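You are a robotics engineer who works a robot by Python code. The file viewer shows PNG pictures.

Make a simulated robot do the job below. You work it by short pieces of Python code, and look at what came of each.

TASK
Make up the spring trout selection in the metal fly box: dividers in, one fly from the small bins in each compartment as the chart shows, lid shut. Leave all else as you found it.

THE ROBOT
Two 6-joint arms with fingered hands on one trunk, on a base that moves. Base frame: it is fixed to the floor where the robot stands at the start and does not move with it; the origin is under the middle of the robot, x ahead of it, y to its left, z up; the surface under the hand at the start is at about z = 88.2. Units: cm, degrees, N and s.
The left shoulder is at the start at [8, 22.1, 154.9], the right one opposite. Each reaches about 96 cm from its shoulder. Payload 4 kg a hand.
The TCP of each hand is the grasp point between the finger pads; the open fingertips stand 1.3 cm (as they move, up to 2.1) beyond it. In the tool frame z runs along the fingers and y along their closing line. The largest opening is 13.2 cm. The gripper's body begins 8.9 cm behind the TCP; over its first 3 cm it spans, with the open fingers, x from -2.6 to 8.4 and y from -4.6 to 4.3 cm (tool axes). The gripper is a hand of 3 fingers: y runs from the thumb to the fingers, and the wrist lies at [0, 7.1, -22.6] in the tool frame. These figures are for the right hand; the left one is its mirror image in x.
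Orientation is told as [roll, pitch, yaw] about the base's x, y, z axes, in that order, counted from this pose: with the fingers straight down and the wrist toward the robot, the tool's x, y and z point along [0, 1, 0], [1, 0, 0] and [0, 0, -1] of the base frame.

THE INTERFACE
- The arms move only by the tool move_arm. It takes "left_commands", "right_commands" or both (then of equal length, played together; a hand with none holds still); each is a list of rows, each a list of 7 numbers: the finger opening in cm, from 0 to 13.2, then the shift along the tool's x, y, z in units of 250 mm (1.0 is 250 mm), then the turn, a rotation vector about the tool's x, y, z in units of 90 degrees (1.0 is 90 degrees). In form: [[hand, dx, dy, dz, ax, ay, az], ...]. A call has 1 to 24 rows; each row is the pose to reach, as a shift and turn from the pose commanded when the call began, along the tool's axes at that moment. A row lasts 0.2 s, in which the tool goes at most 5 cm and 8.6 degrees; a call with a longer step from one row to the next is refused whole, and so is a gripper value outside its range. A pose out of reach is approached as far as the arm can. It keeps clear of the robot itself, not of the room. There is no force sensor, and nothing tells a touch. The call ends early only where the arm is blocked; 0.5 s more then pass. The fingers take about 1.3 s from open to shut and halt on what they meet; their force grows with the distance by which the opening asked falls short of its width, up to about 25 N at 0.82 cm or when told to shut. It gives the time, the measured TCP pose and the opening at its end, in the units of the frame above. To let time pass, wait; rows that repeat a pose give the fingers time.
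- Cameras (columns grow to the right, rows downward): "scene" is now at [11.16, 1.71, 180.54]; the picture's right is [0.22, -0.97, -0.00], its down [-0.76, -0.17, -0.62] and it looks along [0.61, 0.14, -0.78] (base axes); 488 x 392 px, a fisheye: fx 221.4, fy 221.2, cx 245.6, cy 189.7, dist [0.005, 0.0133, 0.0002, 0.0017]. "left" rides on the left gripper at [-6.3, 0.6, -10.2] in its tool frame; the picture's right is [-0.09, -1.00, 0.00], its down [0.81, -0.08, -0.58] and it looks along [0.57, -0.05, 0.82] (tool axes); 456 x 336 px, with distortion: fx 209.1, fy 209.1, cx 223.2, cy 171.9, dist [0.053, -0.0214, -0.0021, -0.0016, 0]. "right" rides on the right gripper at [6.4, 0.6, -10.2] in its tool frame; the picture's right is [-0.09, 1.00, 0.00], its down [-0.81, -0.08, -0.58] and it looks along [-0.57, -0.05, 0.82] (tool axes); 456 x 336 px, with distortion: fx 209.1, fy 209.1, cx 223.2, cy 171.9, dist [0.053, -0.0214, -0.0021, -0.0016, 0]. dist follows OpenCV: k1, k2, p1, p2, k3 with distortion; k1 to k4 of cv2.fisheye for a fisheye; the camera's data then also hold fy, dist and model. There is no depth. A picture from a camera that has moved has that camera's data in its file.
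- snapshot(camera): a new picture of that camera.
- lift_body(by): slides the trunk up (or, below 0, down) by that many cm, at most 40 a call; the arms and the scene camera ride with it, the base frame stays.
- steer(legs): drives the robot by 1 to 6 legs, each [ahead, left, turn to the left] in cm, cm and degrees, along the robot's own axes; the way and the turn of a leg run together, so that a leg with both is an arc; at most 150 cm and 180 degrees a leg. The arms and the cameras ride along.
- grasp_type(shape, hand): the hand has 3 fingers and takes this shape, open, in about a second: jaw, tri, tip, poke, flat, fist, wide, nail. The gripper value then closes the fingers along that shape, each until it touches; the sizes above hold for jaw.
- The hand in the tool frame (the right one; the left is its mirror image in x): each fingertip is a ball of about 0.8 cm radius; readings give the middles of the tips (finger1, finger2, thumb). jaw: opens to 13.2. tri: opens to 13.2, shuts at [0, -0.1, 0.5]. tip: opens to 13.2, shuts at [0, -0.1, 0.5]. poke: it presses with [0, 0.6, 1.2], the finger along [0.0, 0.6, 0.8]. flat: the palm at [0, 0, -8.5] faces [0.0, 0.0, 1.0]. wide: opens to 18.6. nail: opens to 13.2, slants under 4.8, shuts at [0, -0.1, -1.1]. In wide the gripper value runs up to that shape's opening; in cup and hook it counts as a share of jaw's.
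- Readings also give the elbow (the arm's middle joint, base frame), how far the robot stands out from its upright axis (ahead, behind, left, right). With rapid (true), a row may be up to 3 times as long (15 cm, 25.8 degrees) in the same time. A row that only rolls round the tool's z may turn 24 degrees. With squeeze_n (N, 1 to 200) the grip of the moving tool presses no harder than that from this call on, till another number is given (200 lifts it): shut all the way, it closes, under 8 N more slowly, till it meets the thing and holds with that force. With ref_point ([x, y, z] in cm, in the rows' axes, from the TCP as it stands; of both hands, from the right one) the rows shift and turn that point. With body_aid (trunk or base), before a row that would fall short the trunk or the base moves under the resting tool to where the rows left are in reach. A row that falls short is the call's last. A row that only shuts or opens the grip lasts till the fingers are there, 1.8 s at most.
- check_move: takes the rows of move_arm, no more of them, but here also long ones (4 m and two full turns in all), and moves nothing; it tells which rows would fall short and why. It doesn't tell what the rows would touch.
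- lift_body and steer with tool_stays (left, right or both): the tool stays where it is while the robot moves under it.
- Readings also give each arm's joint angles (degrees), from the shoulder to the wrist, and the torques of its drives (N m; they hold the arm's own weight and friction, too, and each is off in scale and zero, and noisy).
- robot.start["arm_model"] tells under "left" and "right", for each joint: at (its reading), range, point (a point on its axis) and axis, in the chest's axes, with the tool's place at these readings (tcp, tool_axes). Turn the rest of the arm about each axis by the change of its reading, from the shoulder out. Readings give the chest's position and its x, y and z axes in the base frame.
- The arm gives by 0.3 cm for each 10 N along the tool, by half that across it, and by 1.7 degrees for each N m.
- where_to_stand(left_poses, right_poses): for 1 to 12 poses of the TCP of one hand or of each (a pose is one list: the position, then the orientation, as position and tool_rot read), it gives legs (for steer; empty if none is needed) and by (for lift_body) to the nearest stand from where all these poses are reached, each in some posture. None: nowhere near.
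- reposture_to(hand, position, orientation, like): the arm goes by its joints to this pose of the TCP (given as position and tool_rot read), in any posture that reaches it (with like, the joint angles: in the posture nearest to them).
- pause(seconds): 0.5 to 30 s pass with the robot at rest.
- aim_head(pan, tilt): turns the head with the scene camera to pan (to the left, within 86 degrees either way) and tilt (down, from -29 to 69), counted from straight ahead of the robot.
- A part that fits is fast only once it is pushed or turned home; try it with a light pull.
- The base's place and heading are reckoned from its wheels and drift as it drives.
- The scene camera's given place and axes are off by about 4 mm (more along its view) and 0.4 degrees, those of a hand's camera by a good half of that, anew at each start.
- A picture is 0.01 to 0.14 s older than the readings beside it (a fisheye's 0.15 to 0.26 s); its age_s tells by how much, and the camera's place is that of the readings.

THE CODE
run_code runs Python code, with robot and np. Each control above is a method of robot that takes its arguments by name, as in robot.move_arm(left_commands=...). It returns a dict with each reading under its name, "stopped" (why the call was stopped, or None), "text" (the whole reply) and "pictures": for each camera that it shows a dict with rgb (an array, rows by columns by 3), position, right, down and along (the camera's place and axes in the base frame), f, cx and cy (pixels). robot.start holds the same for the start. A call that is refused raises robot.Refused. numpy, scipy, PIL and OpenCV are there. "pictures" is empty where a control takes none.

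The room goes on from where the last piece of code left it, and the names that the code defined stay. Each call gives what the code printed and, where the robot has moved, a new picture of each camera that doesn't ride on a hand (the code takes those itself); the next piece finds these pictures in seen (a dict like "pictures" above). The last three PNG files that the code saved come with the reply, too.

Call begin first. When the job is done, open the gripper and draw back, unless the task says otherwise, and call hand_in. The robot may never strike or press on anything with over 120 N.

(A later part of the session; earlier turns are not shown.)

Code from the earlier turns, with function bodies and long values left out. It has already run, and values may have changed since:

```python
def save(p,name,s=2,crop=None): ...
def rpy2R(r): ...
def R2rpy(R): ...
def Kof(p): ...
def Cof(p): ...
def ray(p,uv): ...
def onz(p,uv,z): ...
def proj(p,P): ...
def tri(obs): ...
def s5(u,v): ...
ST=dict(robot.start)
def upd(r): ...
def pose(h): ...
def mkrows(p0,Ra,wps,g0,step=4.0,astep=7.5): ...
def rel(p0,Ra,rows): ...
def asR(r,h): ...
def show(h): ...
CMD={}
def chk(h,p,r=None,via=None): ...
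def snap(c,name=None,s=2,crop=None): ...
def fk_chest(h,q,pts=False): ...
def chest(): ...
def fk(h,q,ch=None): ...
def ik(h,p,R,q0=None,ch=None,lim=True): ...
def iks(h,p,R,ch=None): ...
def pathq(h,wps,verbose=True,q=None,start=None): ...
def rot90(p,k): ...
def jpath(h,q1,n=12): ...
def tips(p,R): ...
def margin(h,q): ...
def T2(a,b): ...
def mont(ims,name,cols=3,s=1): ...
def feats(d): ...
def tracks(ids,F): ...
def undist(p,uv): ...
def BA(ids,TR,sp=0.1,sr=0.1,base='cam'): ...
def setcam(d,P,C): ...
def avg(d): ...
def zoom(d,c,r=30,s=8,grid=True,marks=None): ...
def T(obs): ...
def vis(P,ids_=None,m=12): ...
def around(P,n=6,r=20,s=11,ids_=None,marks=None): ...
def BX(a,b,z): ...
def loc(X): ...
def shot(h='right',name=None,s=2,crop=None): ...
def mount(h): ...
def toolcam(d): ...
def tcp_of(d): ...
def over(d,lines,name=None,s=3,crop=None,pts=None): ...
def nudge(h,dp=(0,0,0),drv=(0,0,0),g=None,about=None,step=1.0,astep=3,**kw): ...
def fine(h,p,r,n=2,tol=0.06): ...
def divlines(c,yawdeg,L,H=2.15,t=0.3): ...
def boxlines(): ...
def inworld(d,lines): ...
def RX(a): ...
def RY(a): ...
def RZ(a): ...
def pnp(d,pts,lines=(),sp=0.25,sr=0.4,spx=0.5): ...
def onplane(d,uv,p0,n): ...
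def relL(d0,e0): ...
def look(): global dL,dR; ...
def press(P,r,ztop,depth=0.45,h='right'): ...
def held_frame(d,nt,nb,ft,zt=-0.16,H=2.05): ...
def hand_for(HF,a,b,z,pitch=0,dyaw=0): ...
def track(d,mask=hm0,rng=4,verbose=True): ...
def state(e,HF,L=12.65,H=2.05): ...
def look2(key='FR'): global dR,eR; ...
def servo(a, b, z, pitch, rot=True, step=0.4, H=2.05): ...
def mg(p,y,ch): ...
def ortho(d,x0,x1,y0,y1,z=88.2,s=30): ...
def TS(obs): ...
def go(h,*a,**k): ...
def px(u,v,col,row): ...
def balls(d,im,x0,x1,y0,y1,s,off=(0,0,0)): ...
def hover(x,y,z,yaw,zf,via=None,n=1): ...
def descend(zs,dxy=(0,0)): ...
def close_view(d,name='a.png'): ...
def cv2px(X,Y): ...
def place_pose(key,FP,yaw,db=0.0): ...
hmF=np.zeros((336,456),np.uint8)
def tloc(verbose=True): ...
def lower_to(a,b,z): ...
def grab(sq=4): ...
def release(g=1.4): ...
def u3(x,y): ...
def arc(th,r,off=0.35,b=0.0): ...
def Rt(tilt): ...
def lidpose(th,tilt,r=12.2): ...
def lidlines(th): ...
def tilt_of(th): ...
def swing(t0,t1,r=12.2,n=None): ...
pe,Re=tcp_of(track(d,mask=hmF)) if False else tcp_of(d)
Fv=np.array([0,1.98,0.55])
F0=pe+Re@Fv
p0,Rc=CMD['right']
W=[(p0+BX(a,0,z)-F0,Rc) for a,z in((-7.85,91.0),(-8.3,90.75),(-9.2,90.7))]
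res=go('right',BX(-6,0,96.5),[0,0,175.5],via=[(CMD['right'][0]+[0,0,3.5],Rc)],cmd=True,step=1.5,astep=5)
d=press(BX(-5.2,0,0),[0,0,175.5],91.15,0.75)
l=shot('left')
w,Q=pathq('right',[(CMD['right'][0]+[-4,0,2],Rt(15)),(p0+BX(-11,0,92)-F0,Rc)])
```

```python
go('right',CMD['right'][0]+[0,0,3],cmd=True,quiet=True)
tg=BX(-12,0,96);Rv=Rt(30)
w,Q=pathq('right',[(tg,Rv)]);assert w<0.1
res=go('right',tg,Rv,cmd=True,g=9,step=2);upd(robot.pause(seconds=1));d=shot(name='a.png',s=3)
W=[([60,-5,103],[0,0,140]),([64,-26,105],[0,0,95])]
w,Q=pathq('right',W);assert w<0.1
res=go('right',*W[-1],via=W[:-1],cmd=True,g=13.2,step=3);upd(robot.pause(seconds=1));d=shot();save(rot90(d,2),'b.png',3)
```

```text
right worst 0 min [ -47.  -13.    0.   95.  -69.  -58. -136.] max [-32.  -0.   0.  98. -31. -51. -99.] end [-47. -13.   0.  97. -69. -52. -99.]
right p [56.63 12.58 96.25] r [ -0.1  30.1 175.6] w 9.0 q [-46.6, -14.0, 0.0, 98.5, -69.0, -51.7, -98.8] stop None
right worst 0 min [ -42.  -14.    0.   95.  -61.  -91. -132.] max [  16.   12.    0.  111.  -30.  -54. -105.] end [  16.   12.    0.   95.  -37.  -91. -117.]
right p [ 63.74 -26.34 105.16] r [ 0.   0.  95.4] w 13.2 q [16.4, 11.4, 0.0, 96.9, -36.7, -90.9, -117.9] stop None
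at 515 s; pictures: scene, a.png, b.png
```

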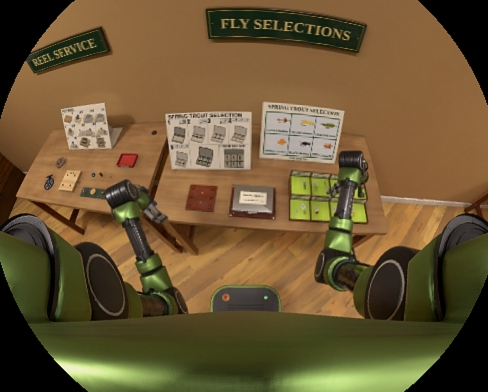

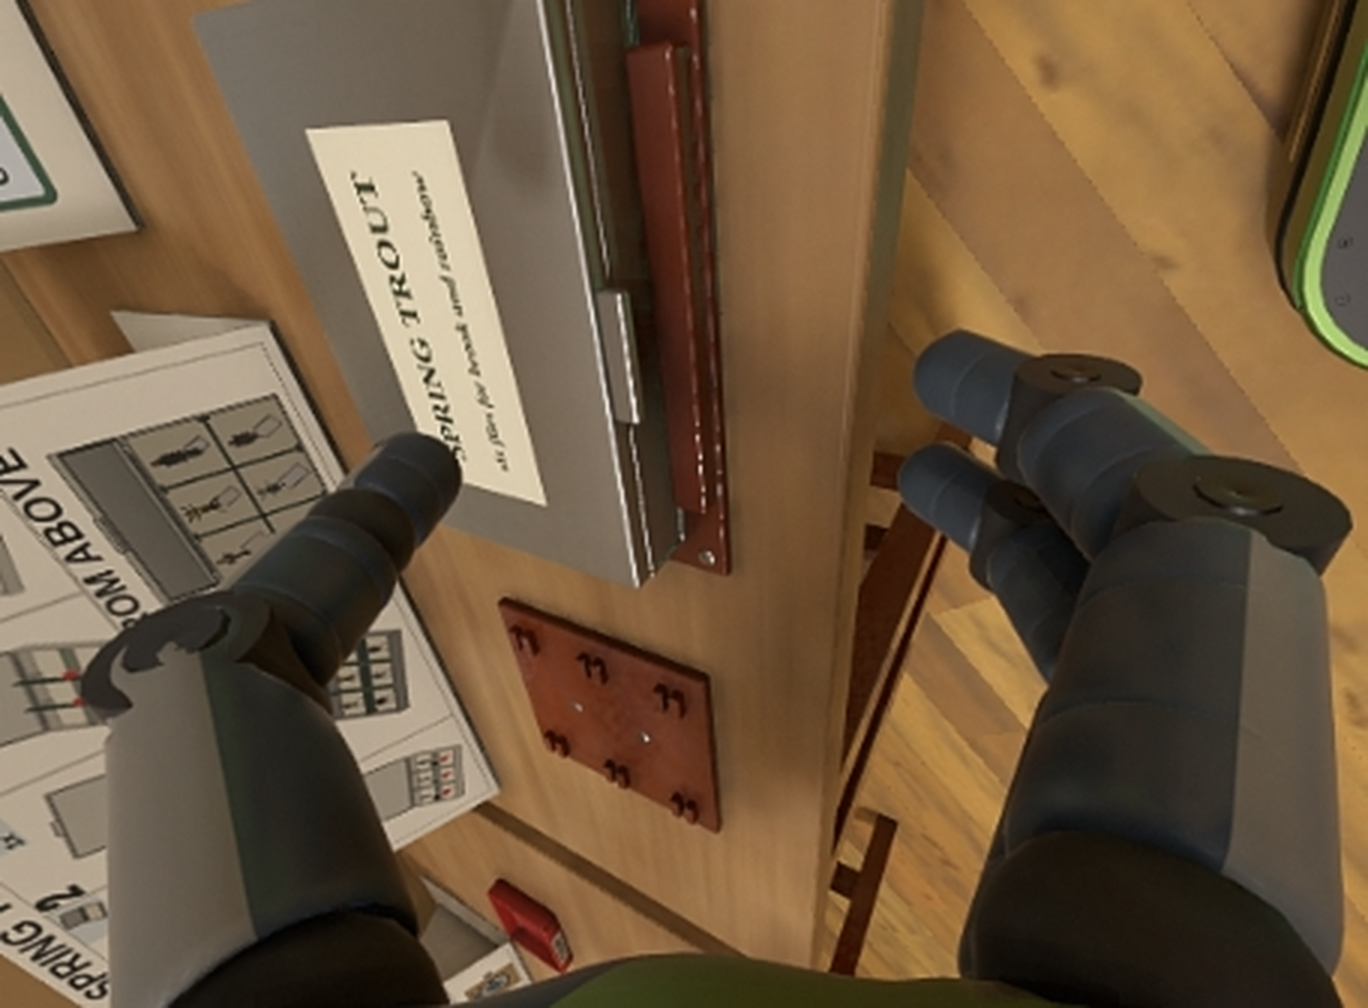

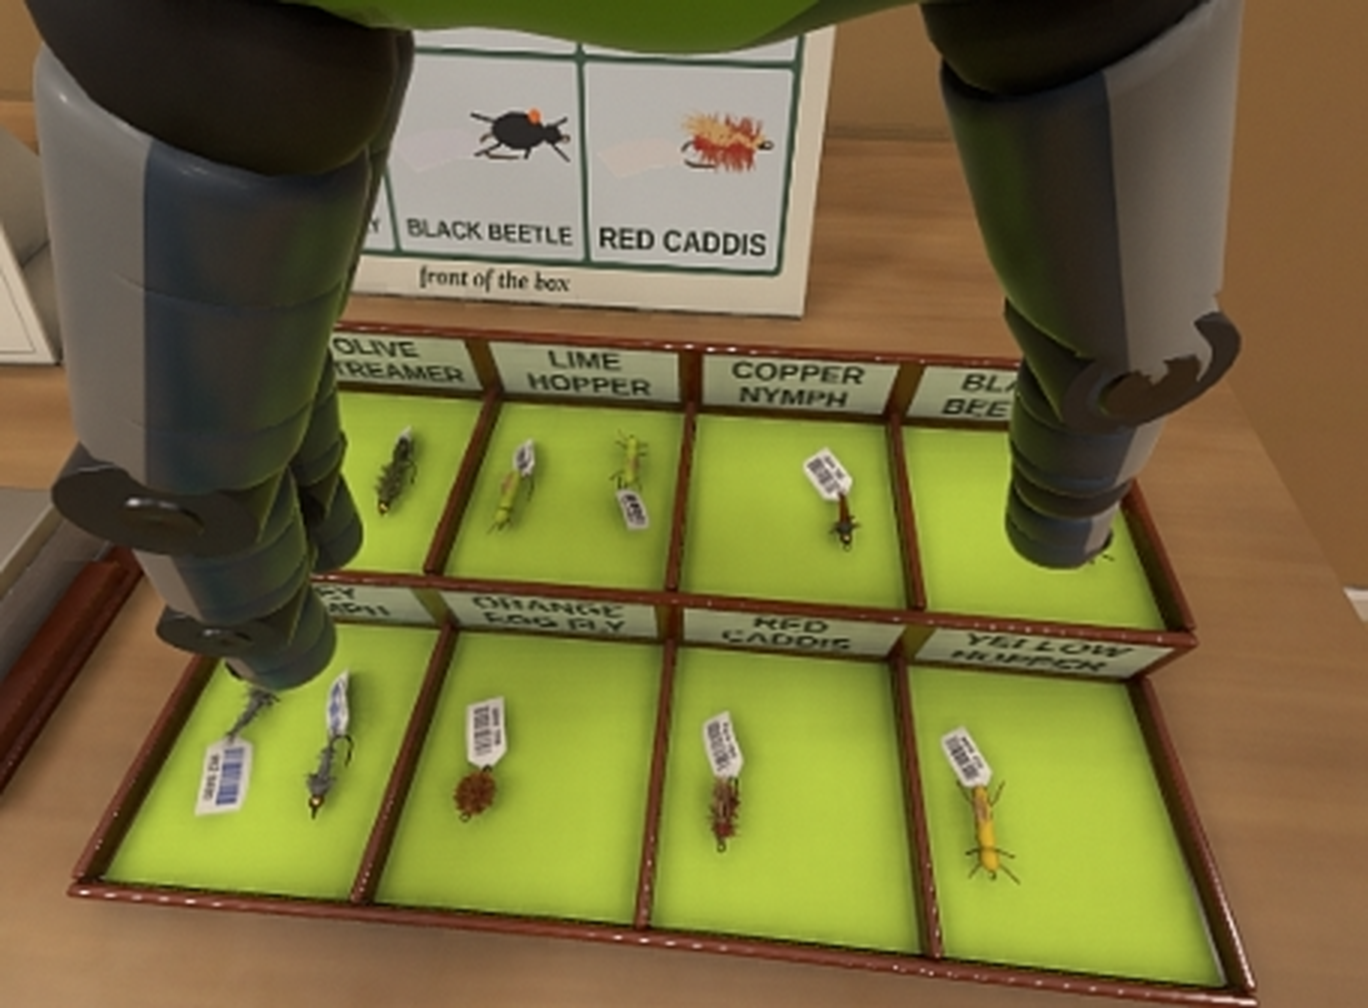

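```python
go('left',g=13.2,cmd=False)
r=upd(robot.steer(legs=[[-14,0,0]]));print(r['stopped'],r['robot x, y, heading']);CMD.clear()
r=upd(robot.aim_head(pan=0,tilt=50))
upd(robot.pause(seconds=2));show('left');show('right')
sc=snap('scene');save(sc,'a.png',4,(40,90,400,290))
d=shot();save(rot90(d,2),'b.png',3)
```

```text
left p [ 54.11  48.57 107.95] r [  14.1  -11.4 -141.6] w 13.14 q [25.6, -6.3, 0.0, 123.0, 4.4, -85.7, -160.1] stop None
None [-2.15, 14.86, 0.2]
left p [ 40.16  48.51 108.01] r [  14.1  -11.4 -141.6] w 13.14 q [25.5, -6.2, 0.0, 122.9, 4.4, -85.7, -160.1] stop None
right p [ 49.83 -26.32 105.12] r [-0.2  0.  95. ] w 13.2 q [16.4, 11.4, 0.0, 96.9, -36.8, -91.1, -117.4] stop None
at 521 s; pictures: scene, a.png, b.png
```

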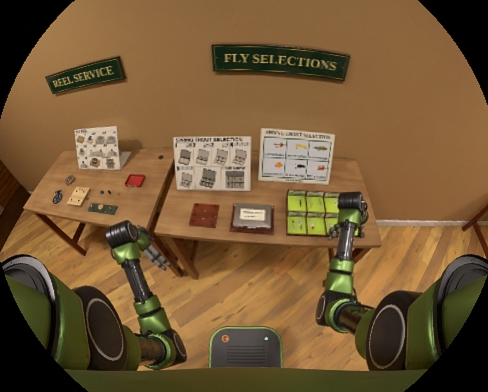

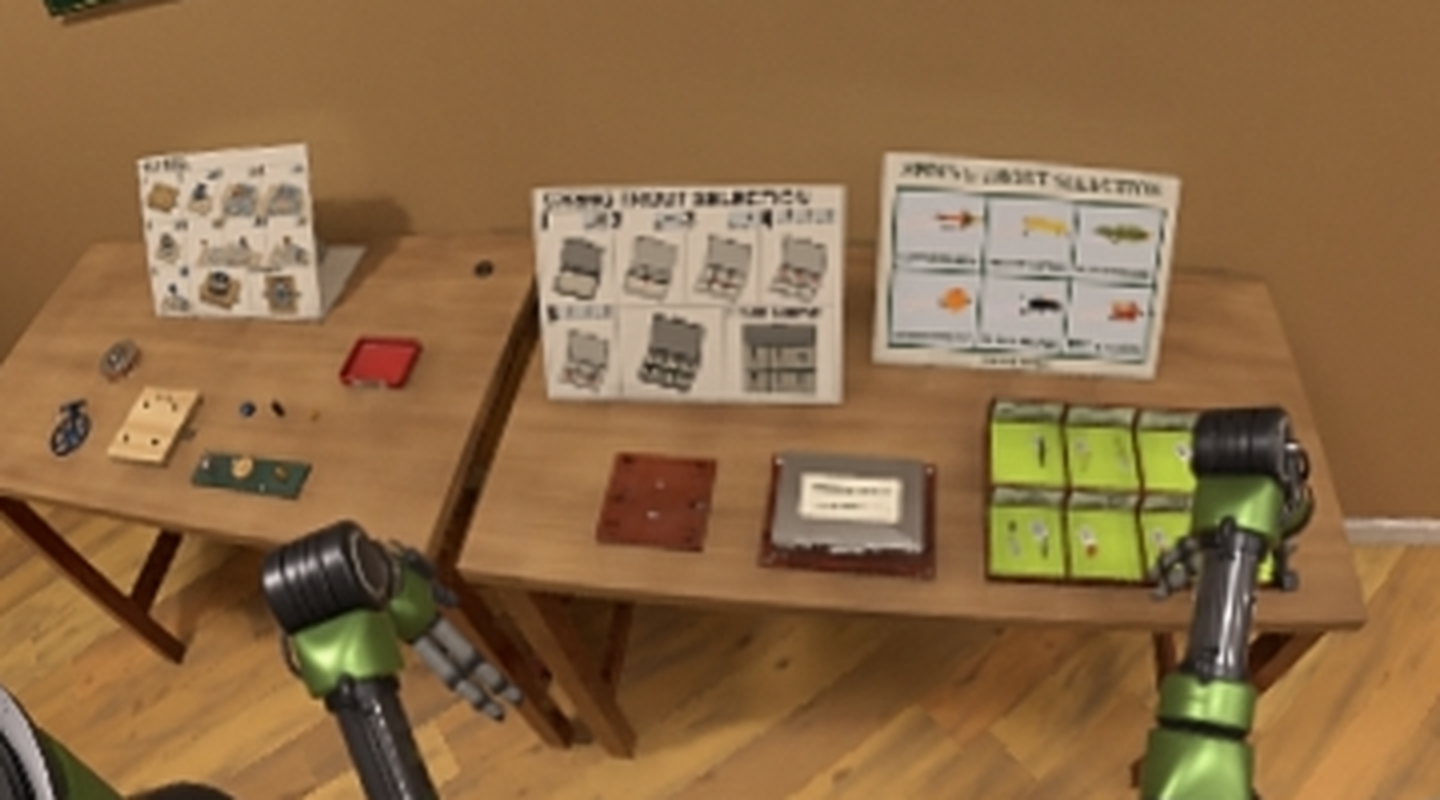

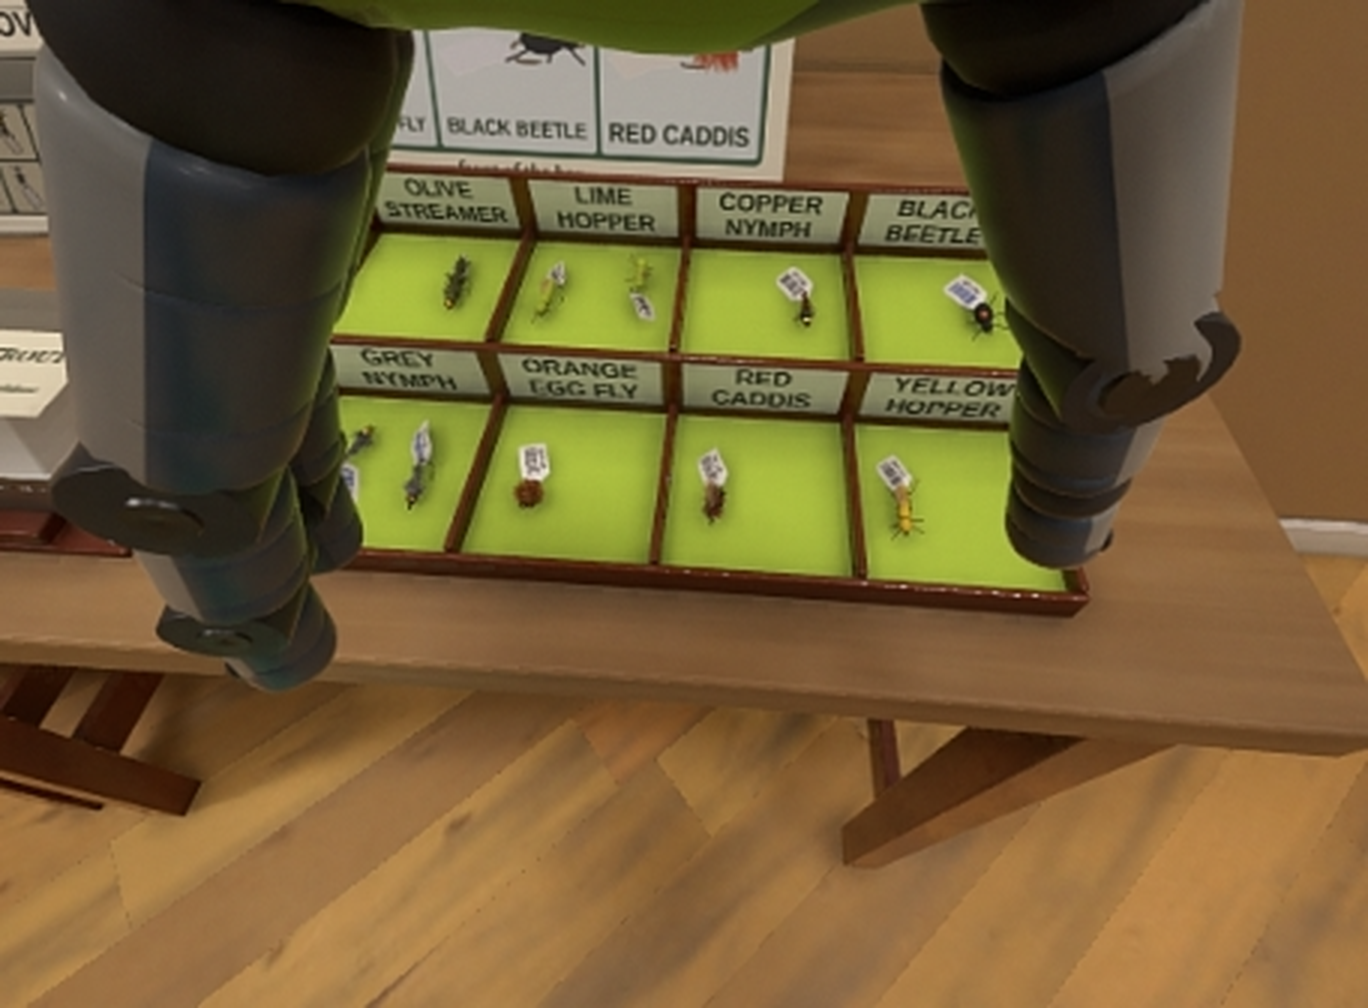

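Request:
hand_in()

```text
Handed in.
```

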